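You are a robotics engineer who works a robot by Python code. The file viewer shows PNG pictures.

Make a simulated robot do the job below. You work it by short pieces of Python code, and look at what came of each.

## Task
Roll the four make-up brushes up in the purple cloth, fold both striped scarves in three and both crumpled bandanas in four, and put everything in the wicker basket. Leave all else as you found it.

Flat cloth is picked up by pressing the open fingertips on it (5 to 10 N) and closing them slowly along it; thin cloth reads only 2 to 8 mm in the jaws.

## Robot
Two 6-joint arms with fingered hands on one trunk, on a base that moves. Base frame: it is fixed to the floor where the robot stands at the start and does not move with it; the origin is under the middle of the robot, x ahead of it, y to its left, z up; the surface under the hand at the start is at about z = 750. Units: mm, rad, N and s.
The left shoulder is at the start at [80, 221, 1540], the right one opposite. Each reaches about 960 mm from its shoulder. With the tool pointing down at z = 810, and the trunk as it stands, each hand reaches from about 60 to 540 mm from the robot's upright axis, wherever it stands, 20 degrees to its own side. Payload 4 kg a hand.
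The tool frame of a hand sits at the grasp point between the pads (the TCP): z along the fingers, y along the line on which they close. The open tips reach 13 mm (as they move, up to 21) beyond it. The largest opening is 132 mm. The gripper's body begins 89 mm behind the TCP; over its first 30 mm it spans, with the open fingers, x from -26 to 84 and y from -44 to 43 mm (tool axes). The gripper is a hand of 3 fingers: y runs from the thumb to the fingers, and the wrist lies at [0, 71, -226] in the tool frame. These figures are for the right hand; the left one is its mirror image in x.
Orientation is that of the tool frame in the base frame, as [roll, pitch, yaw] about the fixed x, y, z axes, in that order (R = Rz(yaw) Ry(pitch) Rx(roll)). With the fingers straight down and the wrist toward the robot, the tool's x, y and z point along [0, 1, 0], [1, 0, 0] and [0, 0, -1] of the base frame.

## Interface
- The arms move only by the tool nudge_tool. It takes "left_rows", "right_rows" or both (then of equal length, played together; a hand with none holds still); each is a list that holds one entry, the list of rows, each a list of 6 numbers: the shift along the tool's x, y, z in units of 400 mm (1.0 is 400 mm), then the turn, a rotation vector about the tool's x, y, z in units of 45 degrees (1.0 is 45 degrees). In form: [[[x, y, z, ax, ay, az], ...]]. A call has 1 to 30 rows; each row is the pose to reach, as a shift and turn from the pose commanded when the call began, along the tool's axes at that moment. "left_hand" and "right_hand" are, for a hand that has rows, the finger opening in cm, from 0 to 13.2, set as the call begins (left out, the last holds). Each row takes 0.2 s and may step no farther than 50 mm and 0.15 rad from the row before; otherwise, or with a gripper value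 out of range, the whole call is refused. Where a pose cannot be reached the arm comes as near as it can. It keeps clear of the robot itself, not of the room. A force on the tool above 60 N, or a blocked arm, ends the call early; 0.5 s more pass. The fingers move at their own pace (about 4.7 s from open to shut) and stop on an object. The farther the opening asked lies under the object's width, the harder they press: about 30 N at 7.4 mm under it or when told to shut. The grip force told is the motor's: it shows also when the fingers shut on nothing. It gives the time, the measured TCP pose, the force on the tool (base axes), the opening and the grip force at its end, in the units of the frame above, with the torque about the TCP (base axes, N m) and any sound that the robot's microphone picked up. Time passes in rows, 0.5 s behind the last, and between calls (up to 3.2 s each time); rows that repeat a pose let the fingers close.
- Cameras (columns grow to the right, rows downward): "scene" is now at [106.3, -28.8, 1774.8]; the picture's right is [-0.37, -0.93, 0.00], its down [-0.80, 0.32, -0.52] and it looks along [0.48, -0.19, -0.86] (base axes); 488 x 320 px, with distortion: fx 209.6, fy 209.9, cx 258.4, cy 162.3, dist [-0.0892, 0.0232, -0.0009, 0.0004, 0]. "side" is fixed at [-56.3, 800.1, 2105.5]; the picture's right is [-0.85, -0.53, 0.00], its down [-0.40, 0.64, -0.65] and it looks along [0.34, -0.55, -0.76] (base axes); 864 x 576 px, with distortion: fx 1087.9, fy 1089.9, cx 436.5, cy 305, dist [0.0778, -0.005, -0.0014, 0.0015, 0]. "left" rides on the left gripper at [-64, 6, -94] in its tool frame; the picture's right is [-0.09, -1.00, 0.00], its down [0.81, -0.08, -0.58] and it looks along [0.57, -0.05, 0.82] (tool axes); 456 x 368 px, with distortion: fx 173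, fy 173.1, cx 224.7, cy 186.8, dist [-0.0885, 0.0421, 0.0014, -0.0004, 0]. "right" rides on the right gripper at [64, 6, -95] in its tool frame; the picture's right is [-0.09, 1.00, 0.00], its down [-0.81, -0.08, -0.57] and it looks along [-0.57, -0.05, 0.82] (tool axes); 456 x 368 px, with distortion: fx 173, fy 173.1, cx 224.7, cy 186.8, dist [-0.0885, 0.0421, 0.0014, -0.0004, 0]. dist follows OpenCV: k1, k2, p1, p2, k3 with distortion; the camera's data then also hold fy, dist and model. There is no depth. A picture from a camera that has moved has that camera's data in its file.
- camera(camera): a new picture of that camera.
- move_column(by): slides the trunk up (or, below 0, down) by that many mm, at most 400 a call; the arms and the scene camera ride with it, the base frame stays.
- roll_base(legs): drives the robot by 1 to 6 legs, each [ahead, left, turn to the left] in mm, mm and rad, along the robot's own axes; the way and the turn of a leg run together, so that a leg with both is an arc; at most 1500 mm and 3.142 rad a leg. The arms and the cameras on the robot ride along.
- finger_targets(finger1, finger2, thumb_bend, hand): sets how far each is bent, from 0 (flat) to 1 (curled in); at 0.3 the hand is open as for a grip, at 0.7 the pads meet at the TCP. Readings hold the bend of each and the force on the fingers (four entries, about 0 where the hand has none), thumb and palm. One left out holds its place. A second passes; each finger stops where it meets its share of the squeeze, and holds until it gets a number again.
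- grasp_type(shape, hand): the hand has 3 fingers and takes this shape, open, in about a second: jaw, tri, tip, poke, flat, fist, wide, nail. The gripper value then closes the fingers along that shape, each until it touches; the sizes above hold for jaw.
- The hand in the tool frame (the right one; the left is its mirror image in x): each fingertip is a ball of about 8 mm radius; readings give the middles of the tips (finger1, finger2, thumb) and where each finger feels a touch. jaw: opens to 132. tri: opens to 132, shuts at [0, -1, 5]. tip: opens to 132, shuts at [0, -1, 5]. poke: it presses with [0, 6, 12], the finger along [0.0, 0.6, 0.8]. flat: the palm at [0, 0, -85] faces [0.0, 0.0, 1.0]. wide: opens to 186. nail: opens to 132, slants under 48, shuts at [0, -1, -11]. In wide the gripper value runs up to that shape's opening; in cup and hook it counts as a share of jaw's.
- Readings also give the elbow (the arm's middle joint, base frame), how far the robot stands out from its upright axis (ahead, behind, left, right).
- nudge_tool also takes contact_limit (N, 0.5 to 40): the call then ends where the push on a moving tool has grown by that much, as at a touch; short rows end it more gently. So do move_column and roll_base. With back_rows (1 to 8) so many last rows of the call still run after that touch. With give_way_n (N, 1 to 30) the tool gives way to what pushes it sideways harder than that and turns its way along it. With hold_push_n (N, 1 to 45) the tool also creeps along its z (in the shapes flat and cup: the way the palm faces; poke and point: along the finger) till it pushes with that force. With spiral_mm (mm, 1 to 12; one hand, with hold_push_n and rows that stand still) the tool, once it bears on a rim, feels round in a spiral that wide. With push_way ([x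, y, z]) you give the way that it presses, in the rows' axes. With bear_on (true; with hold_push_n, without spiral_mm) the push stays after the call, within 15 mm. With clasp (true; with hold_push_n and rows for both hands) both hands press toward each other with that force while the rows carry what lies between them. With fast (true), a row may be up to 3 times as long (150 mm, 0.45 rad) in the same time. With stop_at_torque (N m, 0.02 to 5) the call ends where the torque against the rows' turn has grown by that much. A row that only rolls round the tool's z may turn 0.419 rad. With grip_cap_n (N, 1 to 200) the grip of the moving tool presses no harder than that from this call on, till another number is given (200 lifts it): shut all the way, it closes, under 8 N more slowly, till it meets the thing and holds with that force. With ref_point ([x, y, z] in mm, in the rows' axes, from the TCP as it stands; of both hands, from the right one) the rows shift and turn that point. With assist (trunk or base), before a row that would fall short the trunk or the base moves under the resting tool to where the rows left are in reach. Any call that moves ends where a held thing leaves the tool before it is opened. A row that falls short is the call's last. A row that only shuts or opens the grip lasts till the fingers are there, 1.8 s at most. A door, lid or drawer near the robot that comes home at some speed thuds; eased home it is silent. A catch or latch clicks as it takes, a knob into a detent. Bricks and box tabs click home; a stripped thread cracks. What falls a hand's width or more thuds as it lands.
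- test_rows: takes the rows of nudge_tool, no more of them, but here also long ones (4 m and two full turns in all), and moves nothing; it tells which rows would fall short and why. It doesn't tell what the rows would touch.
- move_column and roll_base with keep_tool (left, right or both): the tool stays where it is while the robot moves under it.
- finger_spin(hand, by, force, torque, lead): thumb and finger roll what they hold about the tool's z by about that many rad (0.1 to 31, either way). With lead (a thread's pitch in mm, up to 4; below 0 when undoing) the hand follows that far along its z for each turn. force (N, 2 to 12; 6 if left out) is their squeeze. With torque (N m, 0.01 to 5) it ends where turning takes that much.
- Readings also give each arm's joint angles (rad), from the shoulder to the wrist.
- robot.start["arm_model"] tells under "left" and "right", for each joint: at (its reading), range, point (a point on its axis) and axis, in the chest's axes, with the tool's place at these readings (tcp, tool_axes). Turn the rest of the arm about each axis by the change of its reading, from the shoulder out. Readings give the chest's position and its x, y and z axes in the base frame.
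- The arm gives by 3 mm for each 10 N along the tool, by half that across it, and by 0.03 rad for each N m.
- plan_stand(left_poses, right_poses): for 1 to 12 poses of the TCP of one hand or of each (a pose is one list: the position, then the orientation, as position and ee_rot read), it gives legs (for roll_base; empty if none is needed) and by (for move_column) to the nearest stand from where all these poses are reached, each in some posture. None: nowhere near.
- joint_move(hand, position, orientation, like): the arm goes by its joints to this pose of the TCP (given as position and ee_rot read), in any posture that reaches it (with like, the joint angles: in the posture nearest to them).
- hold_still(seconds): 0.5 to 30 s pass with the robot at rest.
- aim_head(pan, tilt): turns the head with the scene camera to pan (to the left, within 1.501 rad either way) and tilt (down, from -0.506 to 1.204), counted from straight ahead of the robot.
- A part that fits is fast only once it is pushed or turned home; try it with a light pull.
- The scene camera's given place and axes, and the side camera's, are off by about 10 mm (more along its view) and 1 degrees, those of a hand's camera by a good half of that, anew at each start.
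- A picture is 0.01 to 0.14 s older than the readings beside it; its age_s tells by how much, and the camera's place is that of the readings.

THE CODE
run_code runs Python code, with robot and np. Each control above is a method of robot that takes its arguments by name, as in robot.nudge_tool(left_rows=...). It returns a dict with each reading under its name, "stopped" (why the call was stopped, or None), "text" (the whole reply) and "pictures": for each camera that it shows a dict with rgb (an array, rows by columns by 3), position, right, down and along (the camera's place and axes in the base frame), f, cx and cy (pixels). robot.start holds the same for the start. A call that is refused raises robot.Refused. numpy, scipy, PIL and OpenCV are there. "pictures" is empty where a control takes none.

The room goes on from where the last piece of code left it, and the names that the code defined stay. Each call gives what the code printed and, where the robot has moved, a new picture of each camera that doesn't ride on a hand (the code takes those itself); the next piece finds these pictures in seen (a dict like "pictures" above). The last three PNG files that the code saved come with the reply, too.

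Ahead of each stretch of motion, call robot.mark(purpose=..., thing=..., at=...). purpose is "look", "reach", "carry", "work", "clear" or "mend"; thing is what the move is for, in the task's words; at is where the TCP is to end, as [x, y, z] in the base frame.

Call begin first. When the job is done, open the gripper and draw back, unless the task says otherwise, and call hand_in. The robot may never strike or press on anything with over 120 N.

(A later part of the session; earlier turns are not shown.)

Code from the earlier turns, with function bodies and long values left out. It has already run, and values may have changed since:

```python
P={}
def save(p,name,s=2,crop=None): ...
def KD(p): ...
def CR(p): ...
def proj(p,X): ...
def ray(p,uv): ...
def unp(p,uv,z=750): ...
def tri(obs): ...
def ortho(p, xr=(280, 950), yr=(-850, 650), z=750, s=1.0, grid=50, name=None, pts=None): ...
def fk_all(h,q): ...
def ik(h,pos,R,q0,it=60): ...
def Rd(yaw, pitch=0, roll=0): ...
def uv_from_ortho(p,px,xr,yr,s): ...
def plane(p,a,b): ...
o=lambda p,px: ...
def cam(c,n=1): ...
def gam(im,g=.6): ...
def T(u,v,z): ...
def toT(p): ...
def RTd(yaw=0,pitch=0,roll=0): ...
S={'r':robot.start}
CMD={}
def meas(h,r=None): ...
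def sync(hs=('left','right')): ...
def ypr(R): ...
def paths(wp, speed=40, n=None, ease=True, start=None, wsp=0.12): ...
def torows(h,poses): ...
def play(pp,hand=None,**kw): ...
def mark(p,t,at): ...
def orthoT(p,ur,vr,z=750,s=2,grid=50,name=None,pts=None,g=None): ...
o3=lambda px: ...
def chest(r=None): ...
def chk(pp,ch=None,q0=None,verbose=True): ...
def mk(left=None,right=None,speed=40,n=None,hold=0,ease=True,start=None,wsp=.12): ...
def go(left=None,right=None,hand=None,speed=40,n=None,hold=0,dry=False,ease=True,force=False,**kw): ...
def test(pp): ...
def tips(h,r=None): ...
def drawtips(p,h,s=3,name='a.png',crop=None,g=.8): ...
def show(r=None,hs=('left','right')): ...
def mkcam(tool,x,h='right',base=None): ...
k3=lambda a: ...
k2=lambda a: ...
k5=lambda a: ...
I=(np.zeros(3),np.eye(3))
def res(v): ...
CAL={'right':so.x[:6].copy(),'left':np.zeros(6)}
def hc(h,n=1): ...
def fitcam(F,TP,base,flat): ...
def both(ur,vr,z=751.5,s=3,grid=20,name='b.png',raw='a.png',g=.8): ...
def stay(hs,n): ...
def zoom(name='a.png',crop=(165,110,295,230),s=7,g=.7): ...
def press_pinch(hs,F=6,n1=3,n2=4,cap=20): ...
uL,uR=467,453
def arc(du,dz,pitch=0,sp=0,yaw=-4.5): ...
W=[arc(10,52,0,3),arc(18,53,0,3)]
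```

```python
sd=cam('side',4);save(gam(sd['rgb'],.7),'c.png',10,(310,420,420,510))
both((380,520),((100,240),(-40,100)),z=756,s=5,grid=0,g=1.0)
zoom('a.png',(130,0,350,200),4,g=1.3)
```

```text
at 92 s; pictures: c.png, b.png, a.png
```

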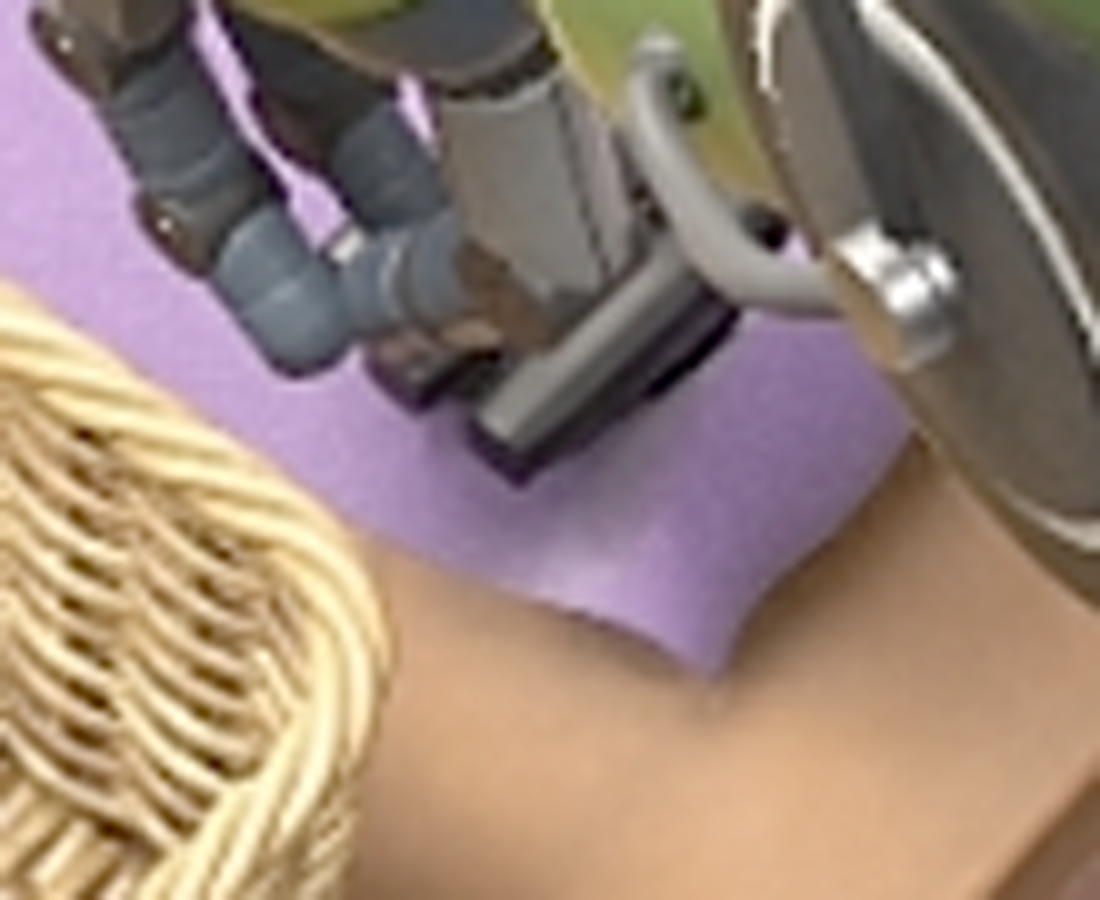

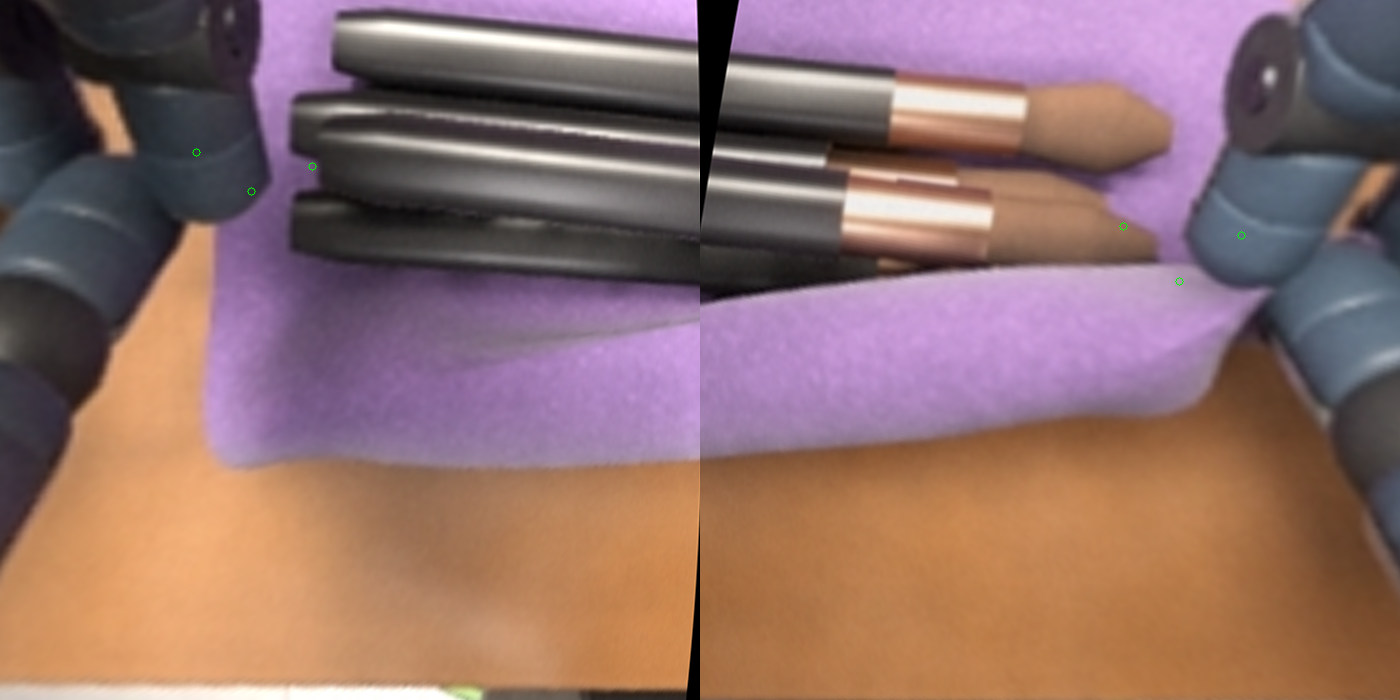

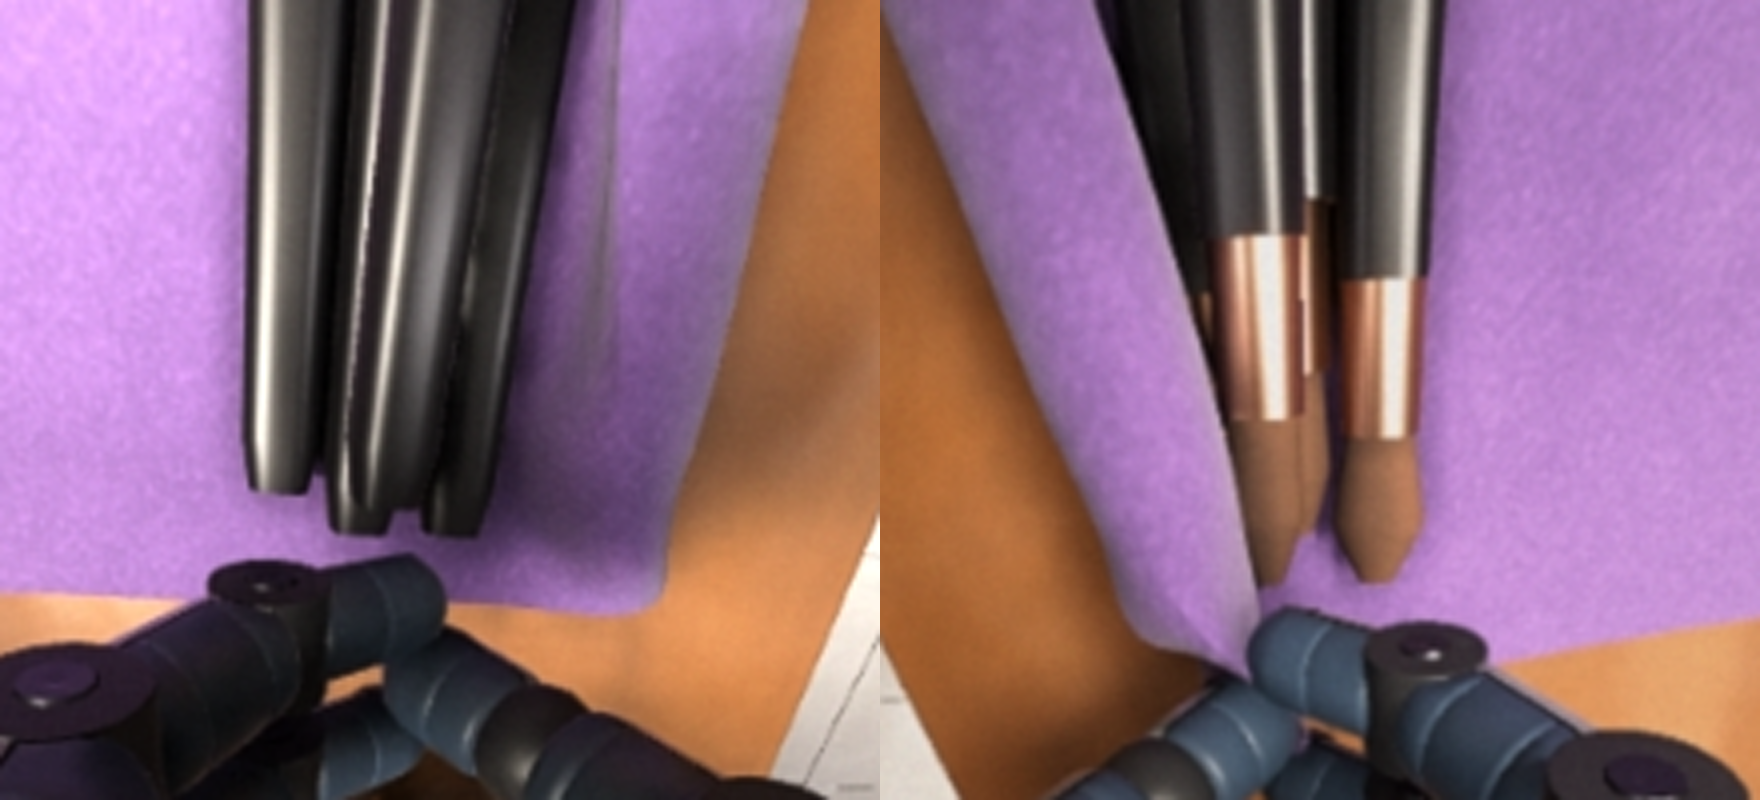

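```python
print(toT(tri([(P['left'],(130+660/4-.5,605/4-.5)),(sd,(310+71.5-.5,420+67.5-.5))])[0]),tri([(P['left'],(130+660/4-.5,605/4-.5)),(sd,(310+71.5-.5,420+67.5-.5))])[1])
# edge point further in: side ray against left-camera edge plane
n,d=plane(P['left'],(130+690/4,440/4),(130+790/4,60/4))
for px in ((790,570),(850,510),(905,450)):
    dd=ray(sd,(310+px[0]/10-.5,420+px[1]/10-.5))[0];t=(d-n@sd['position'])/(n@dd);print(toT(sd['position']+t*dd).round(1))
# finger joints in tool frame from the right picture (opening 31.5)
c=mkcam(I,CAL['right'])
for nm,px,x in (('f1 dip',(910,483),21),('f1 pip',(1100,597),23),('th dip',(510,608),0),('th pip',(315,708),11)):
    dd=ray(c,k3(px))[0];t=(x-c['position'][0])/dd[0];print(nm,(c['position']+t*dd).round(1))
```

```text
[427.27554253 192.08109321 762.08399809] [array([ 2.3, -1.6]), array([-1.6,  0.2])]
[429.4 169.1 759. ]
[429.1 155.8 758.4]
[429.1 143.1 758.4]
f1 dip [ 21.   38.  -13.4]
f1 pip [ 23.   46.7 -46.3]
th dip [  0.  -34.4 -12.9]
th pip [ 11.  -50.2 -45.2]
at 92 s; pictures: none, as the robot has not moved
```

```python
mark('mend','purple cloth',(402,6,768))
go(left=[(470,196,812,-4,0,0),(435,203,810,-4,0,0),(400,205,805,-4,0,0)],right=[(445,5,797,-4,0,0),(418,6,783,-4,0,0),(403,6,768,-4,0,0)],speed=22,hand={'left':28})
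play(stay(['right'],3),hand={'right':26});show()
mark('mend','make-up brushes',(483,92,767))
go(right=[(401,6,786,-4,0,0),(425,22,806,-4.5,2,0),(475,80,811,-5,2,0),(483,92,802,-5,0,0)],hand={'right':62},speed=25);show(hs=['right'])
both((360,560),((100,240),(-40,190)),z=759,s=4,grid=10)
```

```text
t 95.3 stop  base [220.  37.] 0.2 chest z 1540.0
  left uvz [400. 205. 805.] ypr [-3.8 -0.5 -0.1] F [-0.2  0.5 -0.4] w 27.9 g 0.0 ff [0.0, 0.1, 0.1, 0.1, 0.0, 0.0] q [-0.33 -0.44  1.66  0.18 -1.9   0.26]
  right uvz [401.8   5.2 768.2] ypr [-3.8 -0.1  0. ] F [-0.4 -0.  -0.2] w 25.0 g 0.1 ff [0.0, 0.0, 0.1, 0.0, 0.0, 0.0] q [-0.81 -0.23  1.38  0.52 -1.64  0.79]
  extra {'left_mean force': [-0.08, 0.39, -0.51], 'right_mean force': [-0.36, 0.04, -0.14]}
t 97.4 stop  base [220.  37.] 0.2 chest z 1540.0
  right uvz [482.5  91.  802.1] ypr [-4.9 -0.  -0.3] F [-0.6  0.  -0.7] w 60.9 g 0.1 ff [0.1, 0.1, 0.0, 0.0, 0.0, 0.1] q [-0.81  0.04  1.23  0.53 -1.72  0.86]
at 97 s; pictures: scene, side, a.png, b.png
```

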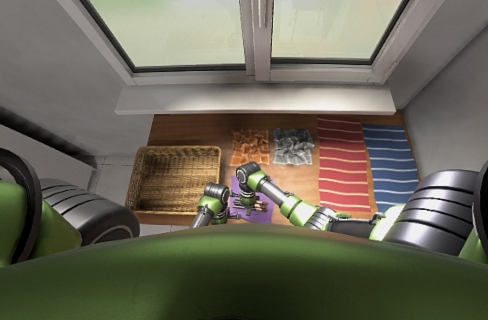

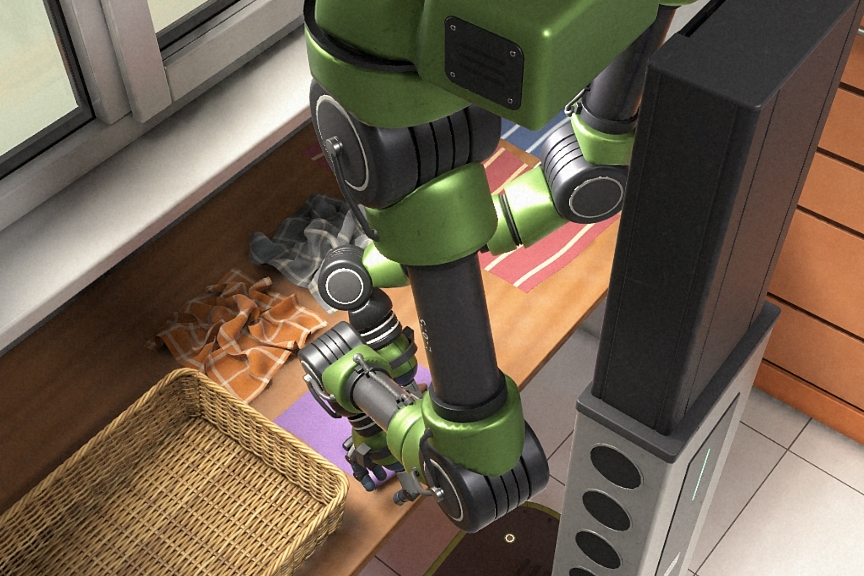

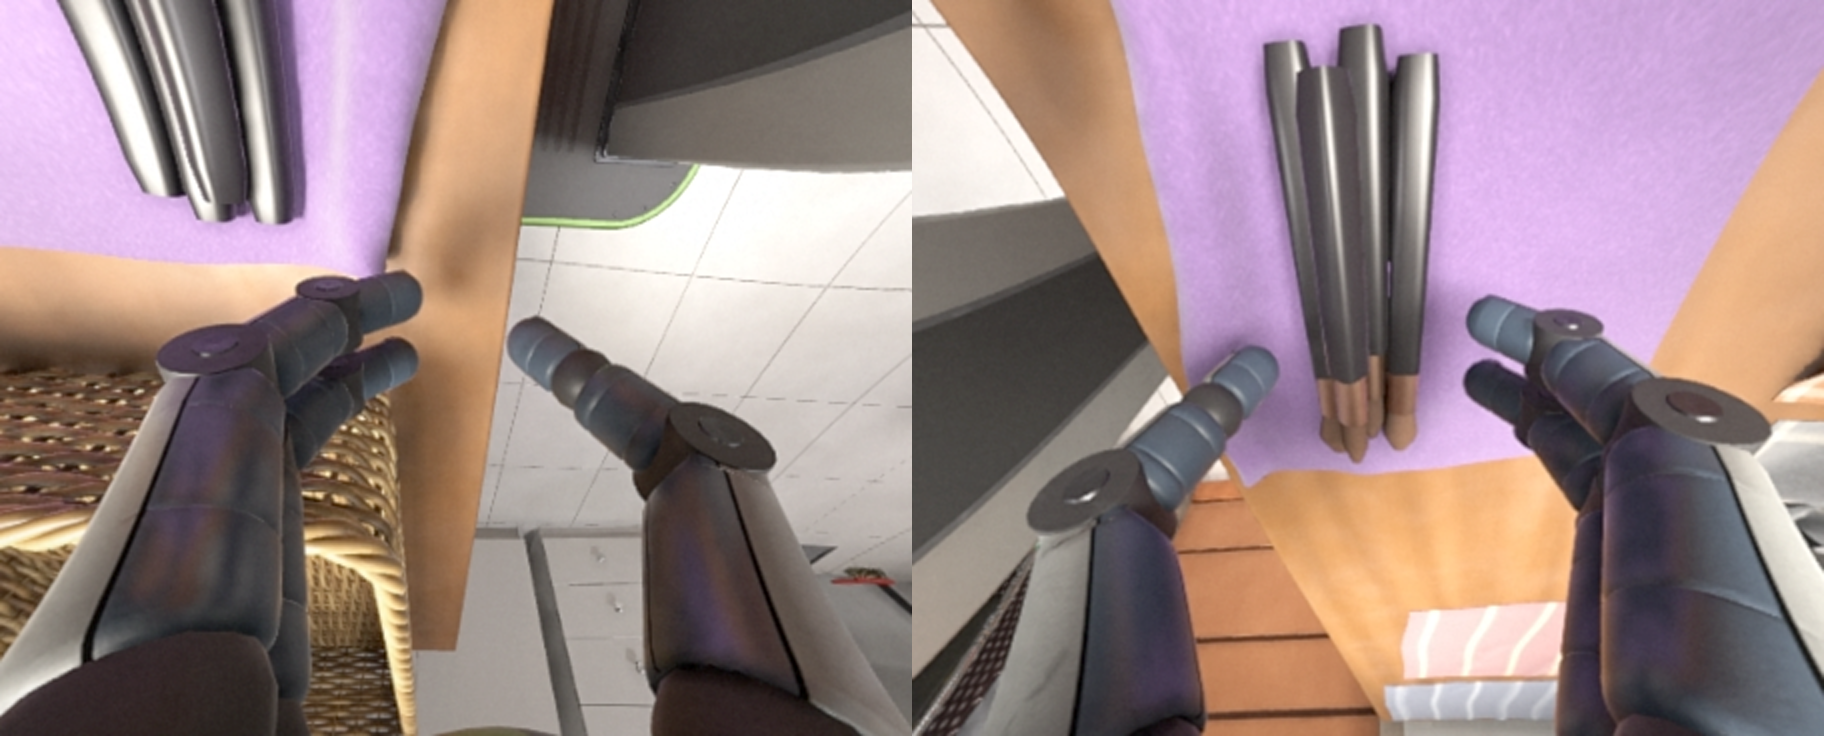

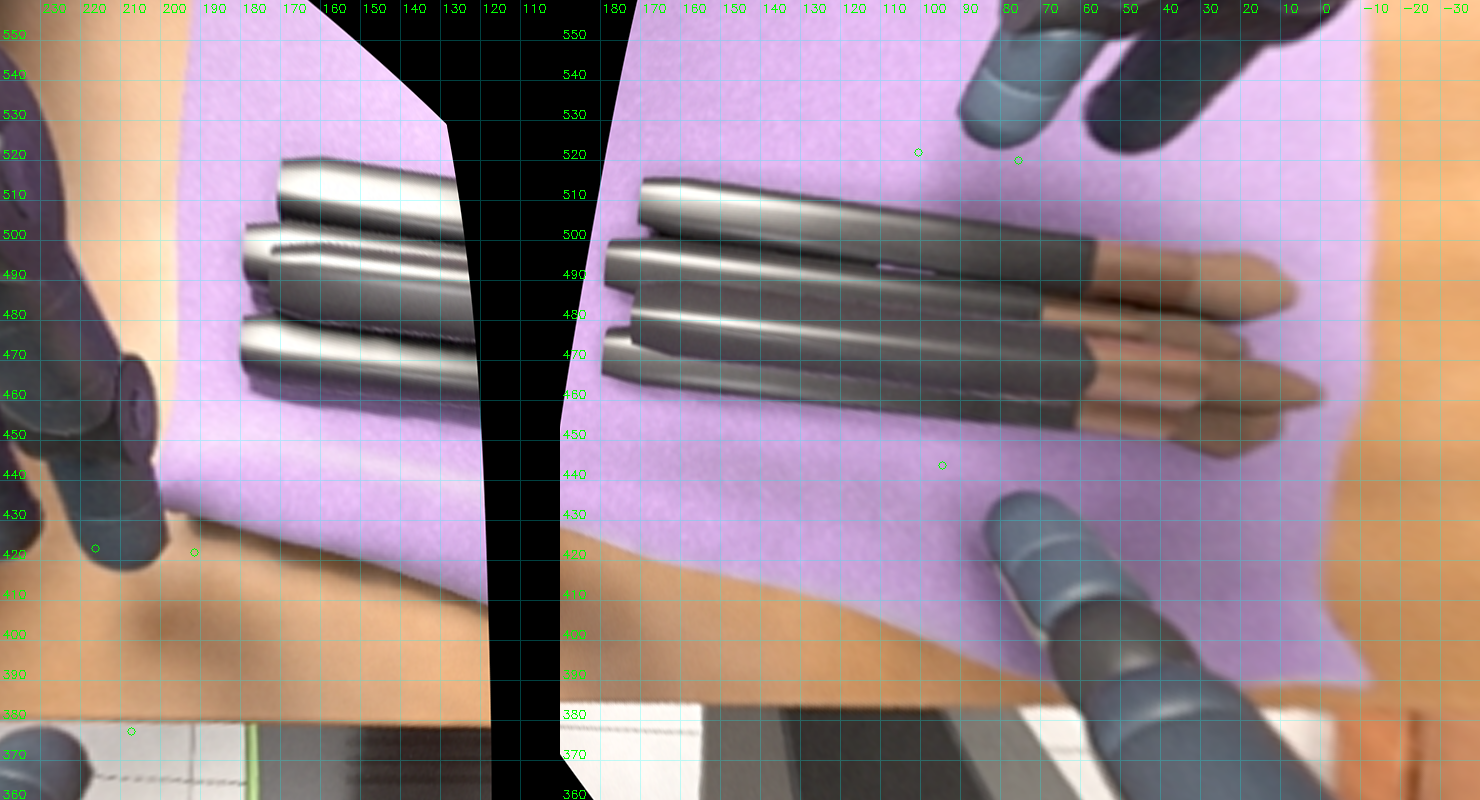

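```python
go(right=[(480.5,92,768,-7,0,0)],speed=12)
go(right=[(480.5,92,768,-7,0,0)],n=2,hold=3,hand={'right':36},grip_cap_n=9);show(hs=['right'])
p=hc('right');drawtips(p,'right',2,'c.png')
if 40<S['r']['right_grip_width']<54:
    play(stay(['right'],2),hold_push_n=4);show(hs=['right'])
    z=CMD['right'][0][2]
    go(right=[(510,91,z,-2,0,0)],speed=8,hold_push_n=4);show(hs=['right'])
both((360,580),((100,240),(-40,190)),z=759,s=4,grid=10)
```

```text
t 104.7 stop  base [220.  37.] 0.2 chest z 1540.0
  right uvz [479.4  91.3 768.4] ypr [-6.9 -0.2 -0.1] F [-0.3 -0.   1.5] w 41.2 g 9.4 ff [4.3, 4.0, 0.0, 0.1, 8.2, 0.1] q [-0.81  0.08  1.07  0.55 -1.61  0.83]
  extra {'left_mean force': [-0.13, 0.46, -0.51], 'right_mean force': [-0.09, -0.12, 1.47], 'right_touch': [[11.1, 21.6, 5.3], [-13.0, 21.7, 6.4], [0.0, -22.3, 4.6]]}
t 105.3 stop  base [220.  37.] 0.2 chest z 1540.0
  right uvz [479.2  91.6 767.6] ypr [-6.9 -0.2 -0.1] F [-0.1 -0.9  1.9] w 41.4 g 8.6 ff [4.6, 4.1, 0.2, 0.1, 8.6, 0.1] q [-0.81  0.08  1.06  0.55 -1.6   0.83]
  extra {'left_mean force': [-0.07, 0.46, -0.52], 'right_mean force': [-0.15, -0.22, 1.53], 'right_touch': [[10.8, 21.3, 5.3], [-12.4, 22.5, 5.5], [0.1, -21.7, 5.6]]}
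t 107.2 stop  base [220.  37.] 0.2 chest z 1540.0
  right uvz [510.1  91.3 767. ] ypr [-2.1  0.3 -0. ] F [-1.9  0.3  3.4] w 41.4 g 9.2 ff [4.2, 3.7, 0.0, 0.0, 9.5, 0.0] q [-0.77  0.16  0.97  0.48 -1.64  0.71]
  extra {'right_touch': [[11.1, 22.3, 6.3], [-11.9, 21.2, 5.4], [-0.1, -21.5, 5.2]]}
at 107 s; pictures: scene, side, c.png, a.png, b.png
```

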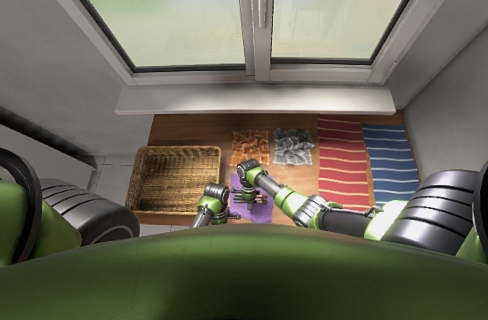

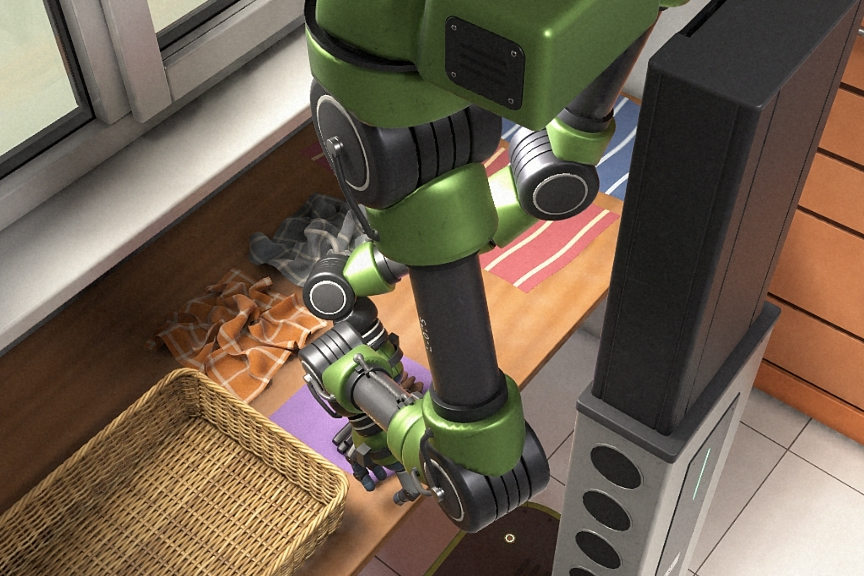

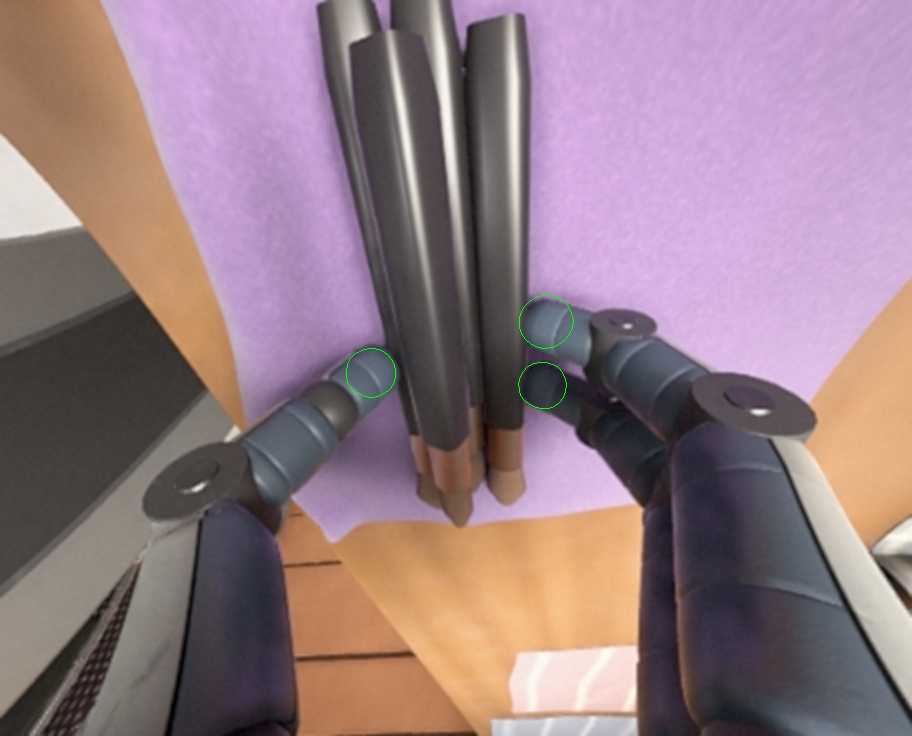

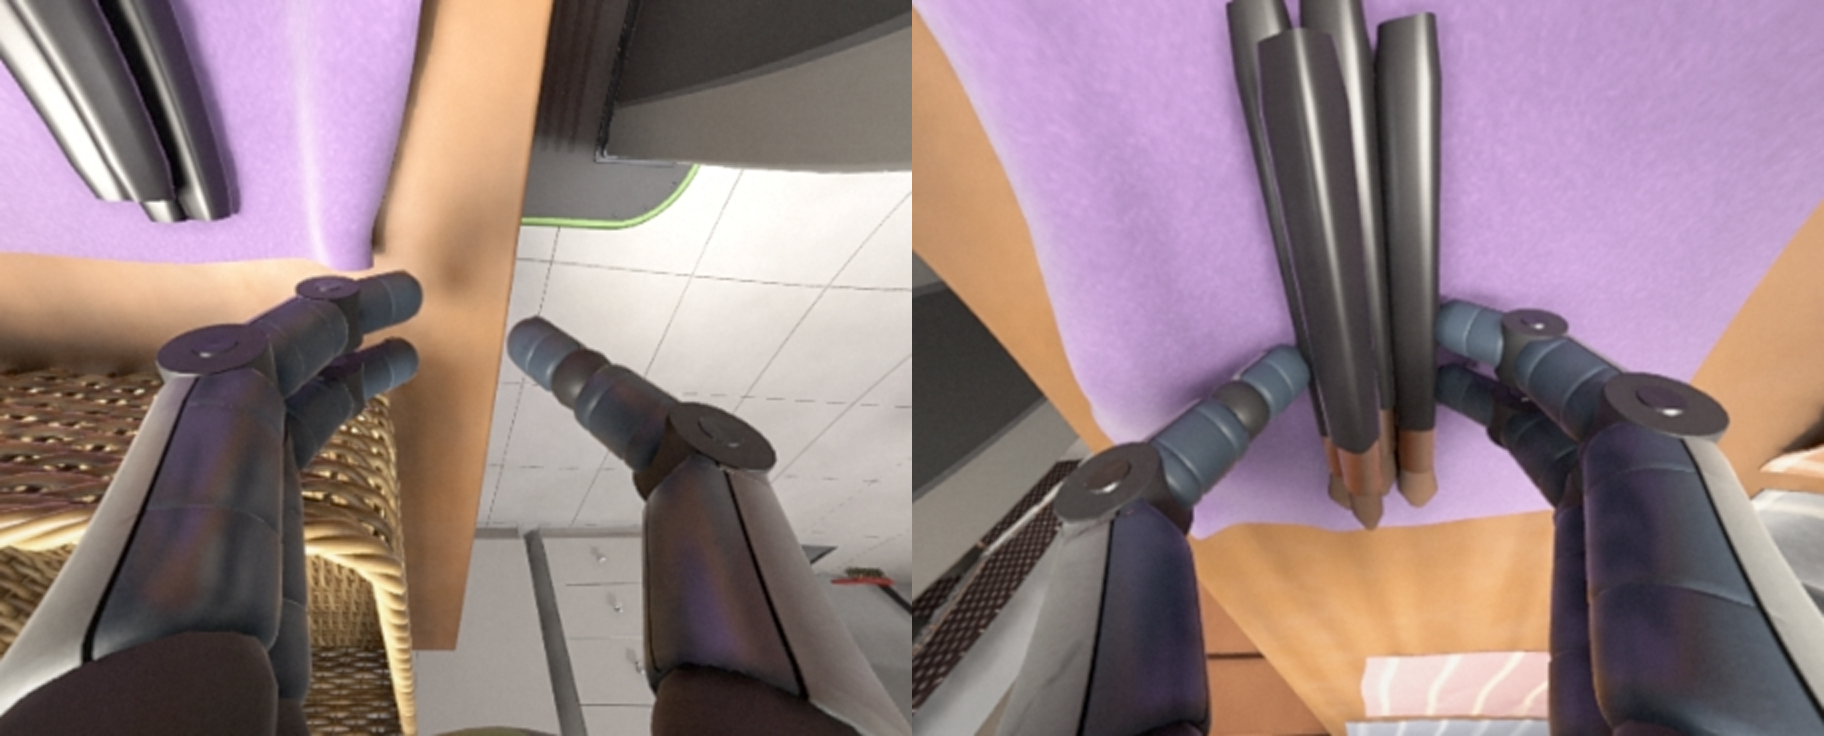

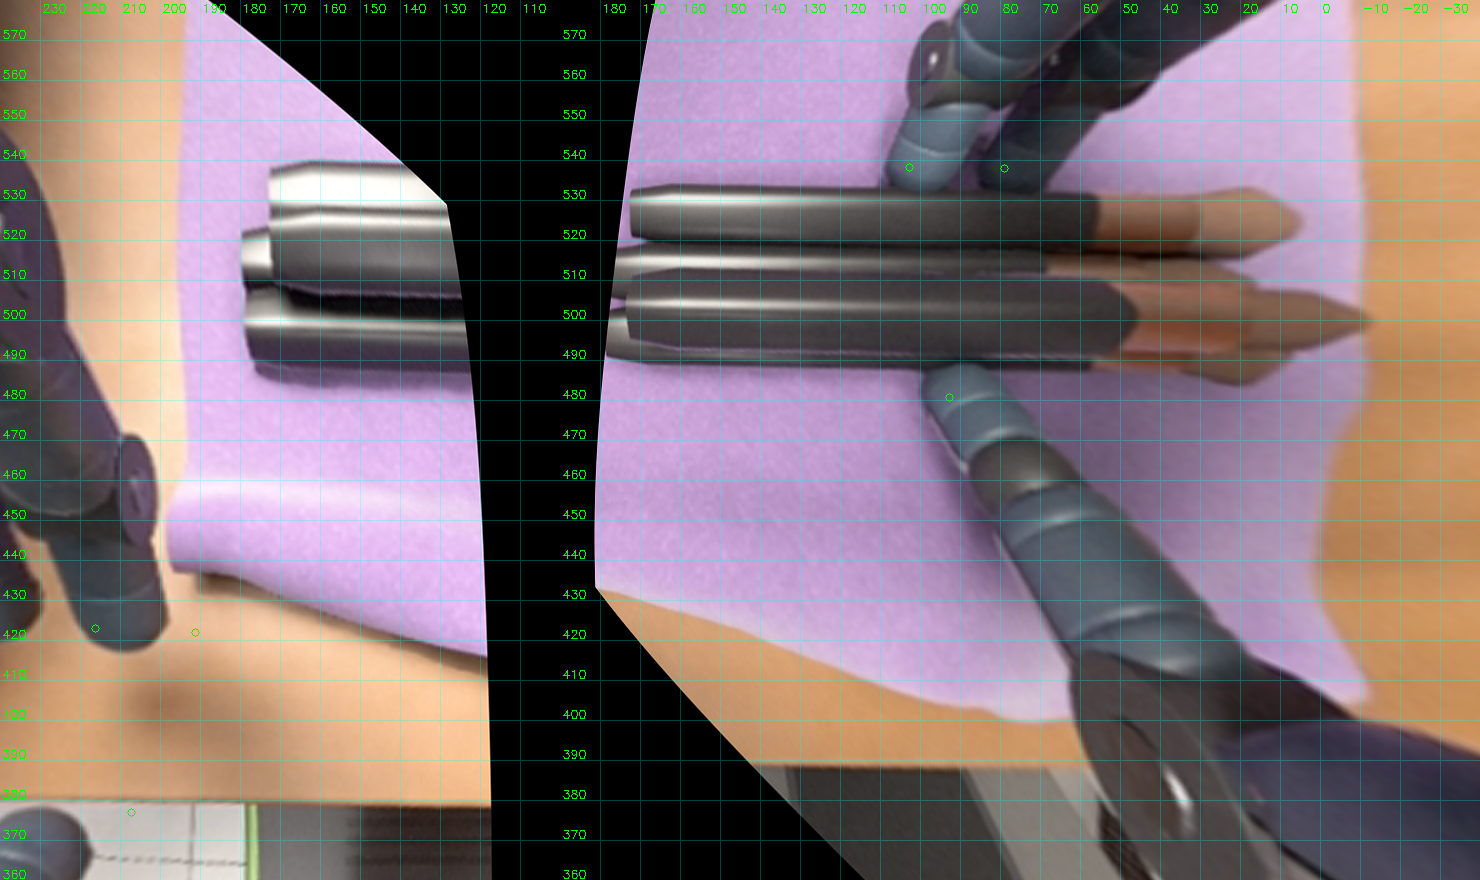

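```python
sync(['right'])
go(right=[(512,91,771.5,-3,0,0),(519,90,771.5,-3.5,0,0),(520.5,90,768.3,-3.5,0,0)],speed=6)
play(stay(['right'],3),hand={'right':58});show(hs=['right'])
mark('reach','purple cloth',(419,7,766))
go(right=[(520,89,808,-3.5,2,0),(470,35,814,-4,4,0),(423,9,800,-4,0,0),(419,7,788,-4,0,0)],left=[(400,205,805,-4,0,0),(408,202,805,-4,0,0),(432,189,800,-4,0,0),(438,185,790,-4,0,0)],speed=28,hand={'left':26,'right':26});show()
both((370,560),((100,240),(-40,100)),z=755,s=5,grid=10)
```

```text
t 111.0 stop  base [220.  37.] 0.2 chest z 1540.0
  right uvz [521.1  89.5 769.4] ypr [-3.4 -0.2  0. ] F [-0.6  0.5 -0.2] w 57.5 g 0.0 ff [0.0, 0.0, 0.0, 0.1, 0.1, 0.1] q [-0.74  0.18  0.95  0.48 -1.64  0.71]
  extra {'left_mean force': [-0.13, 0.39, -0.55], 'right_mean force': [-0.53, 0.74, 0.88]}
t 113.1 stop  base [220.  37.] 0.2 chest z 1540.0
  left uvz [437.9 185.2 789.8] ypr [-3.8 -0.5 -0.1] F [-0.8  0.   0. ] w 26.2 g 0.1 ff [0.0, 0.0, 0.1, 0.1, 0.1, 0.0] q [-0.36 -0.32  1.52  0.2  -1.89  0.28]
  right uvz [419.6   6.  787.2] ypr [-4.1  0.  -0. ] F [-0.7  0.4 -0.1] w 25.0 g 0.1 ff [0.0, 0.0, 0.0, 0.0, 0.0, 0.0] q [-0.77 -0.22  1.44  0.5  -1.71  0.78]
at 113 s; pictures: scene, side, a.png, b.png
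```

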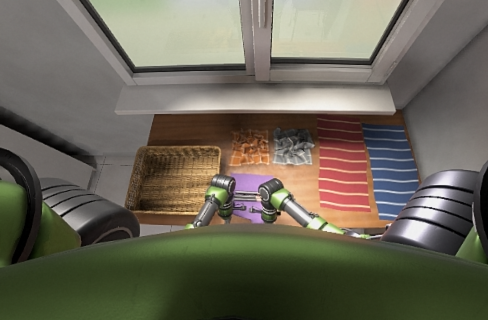

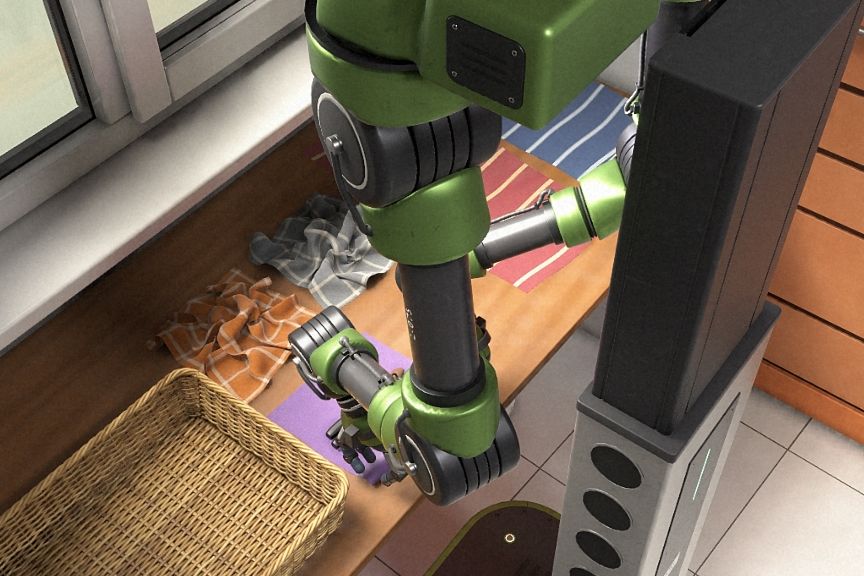

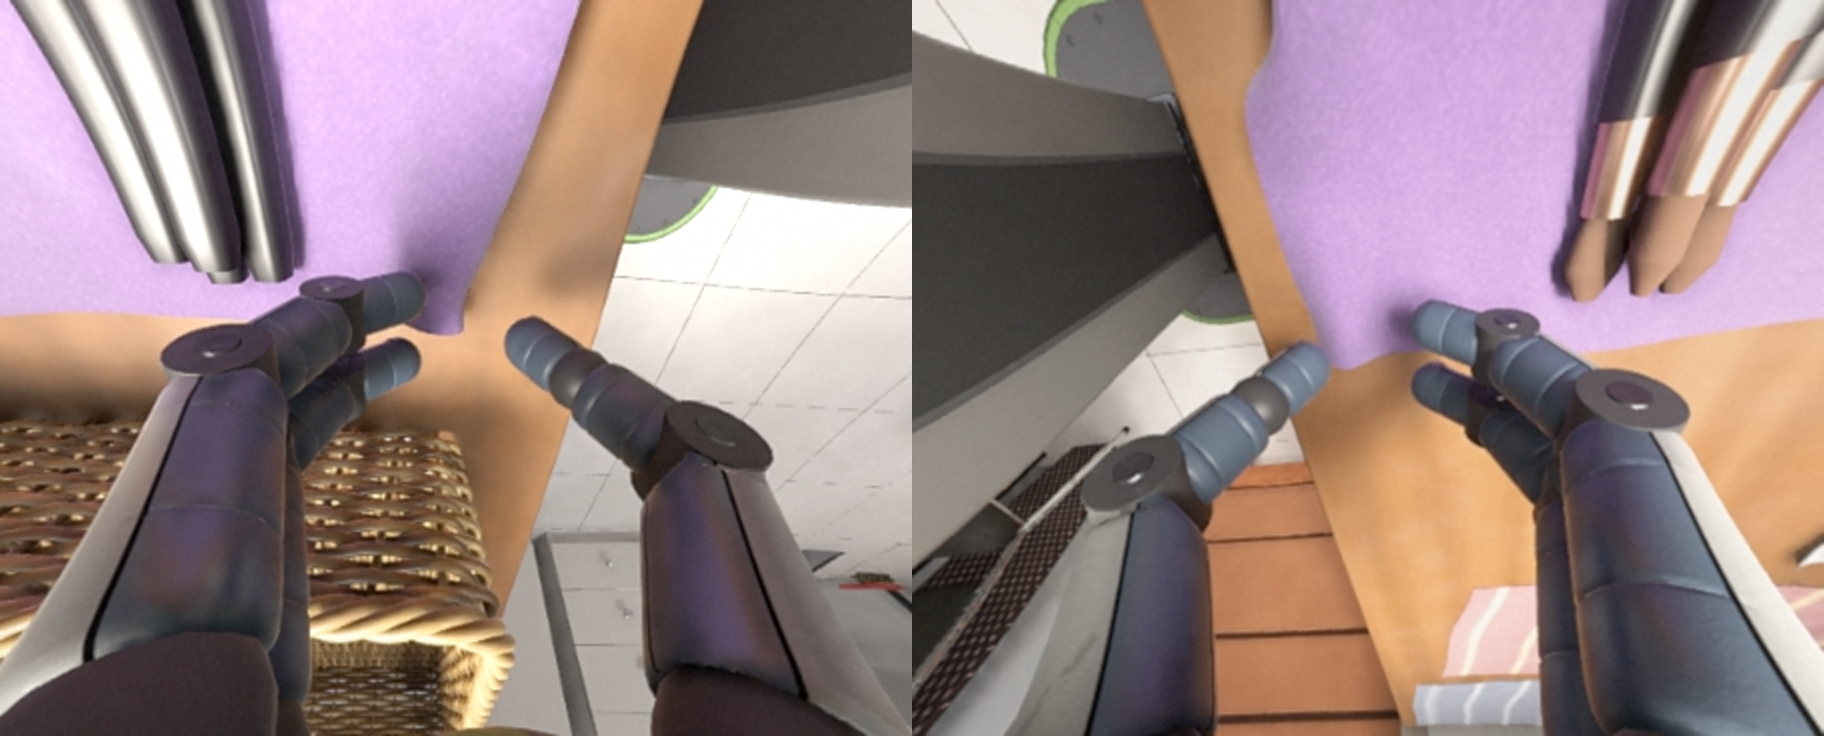

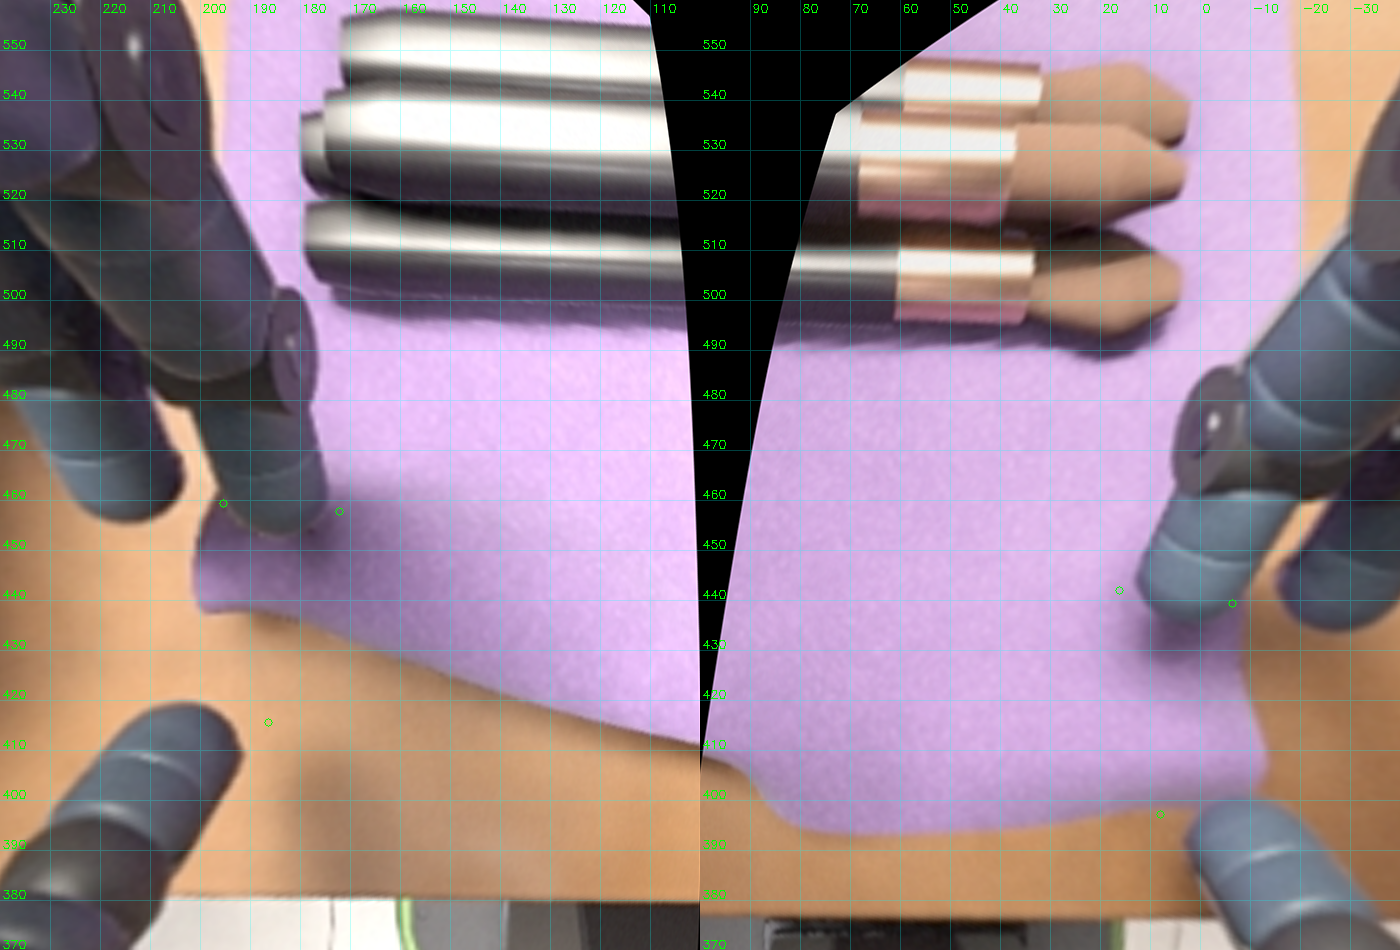

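```python
pp=go(left=[(442,184,767.8,-4,0,0)],right=[(416,5,767.3,-4,0,0)],speed=9,dry=True);r=test(pp)
if 'short' not in r['text']:
    mark('work','purple cloth',(416,5,765))
    play(pp)
    press_pinch(['left','right'],F=7,n2=6)
    both((370,560),((100,240),(-40,100)),z=757,s=5,grid=10)
```

```text
chk left 5 rows; bad [] margin(rad,joint,row) (0.13, 5.0, 0.0) maxdq 0.03
 chk right 5 rows; bad [] margin(rad,joint,row) (0.3, 5.0, 0.0) maxdq 0.02
test 5 rows: ['every row is in reach']
t 119.1 stop  base [220.  37.] 0.2 chest z 1540.0
  left uvz [441.8 183.5 764.6] ypr [-3.8 -0.4 -0.2] F [-0.6  0.2  6.8] w 0.0 g 20.2 ff [0.1, 0.0, 0.0, 0.1, 0.0, 0.0] q [-0.36 -0.27  1.41  0.19 -1.81  0.27]
  right uvz [415.8   4.7 765.2] ypr [-4.  -0.3  0.3] F [-2.4  0.6  7.6] w 0.0 g 19.9 ff [0.0, 0.0, 0.1, 0.1, 7.7, 0.1] q [-0.77 -0.2   1.35  0.51 -1.65  0.75]
  extra {'left_mean force': [-0.74, 0.25, 5.54], 'right_mean force': [-2.25, 0.62, 5.54], 'right_touch': [None, None, [-1.6, -6.0, 14.2]]}
at 119 s; pictures: scene, side, a.png, b.png
```

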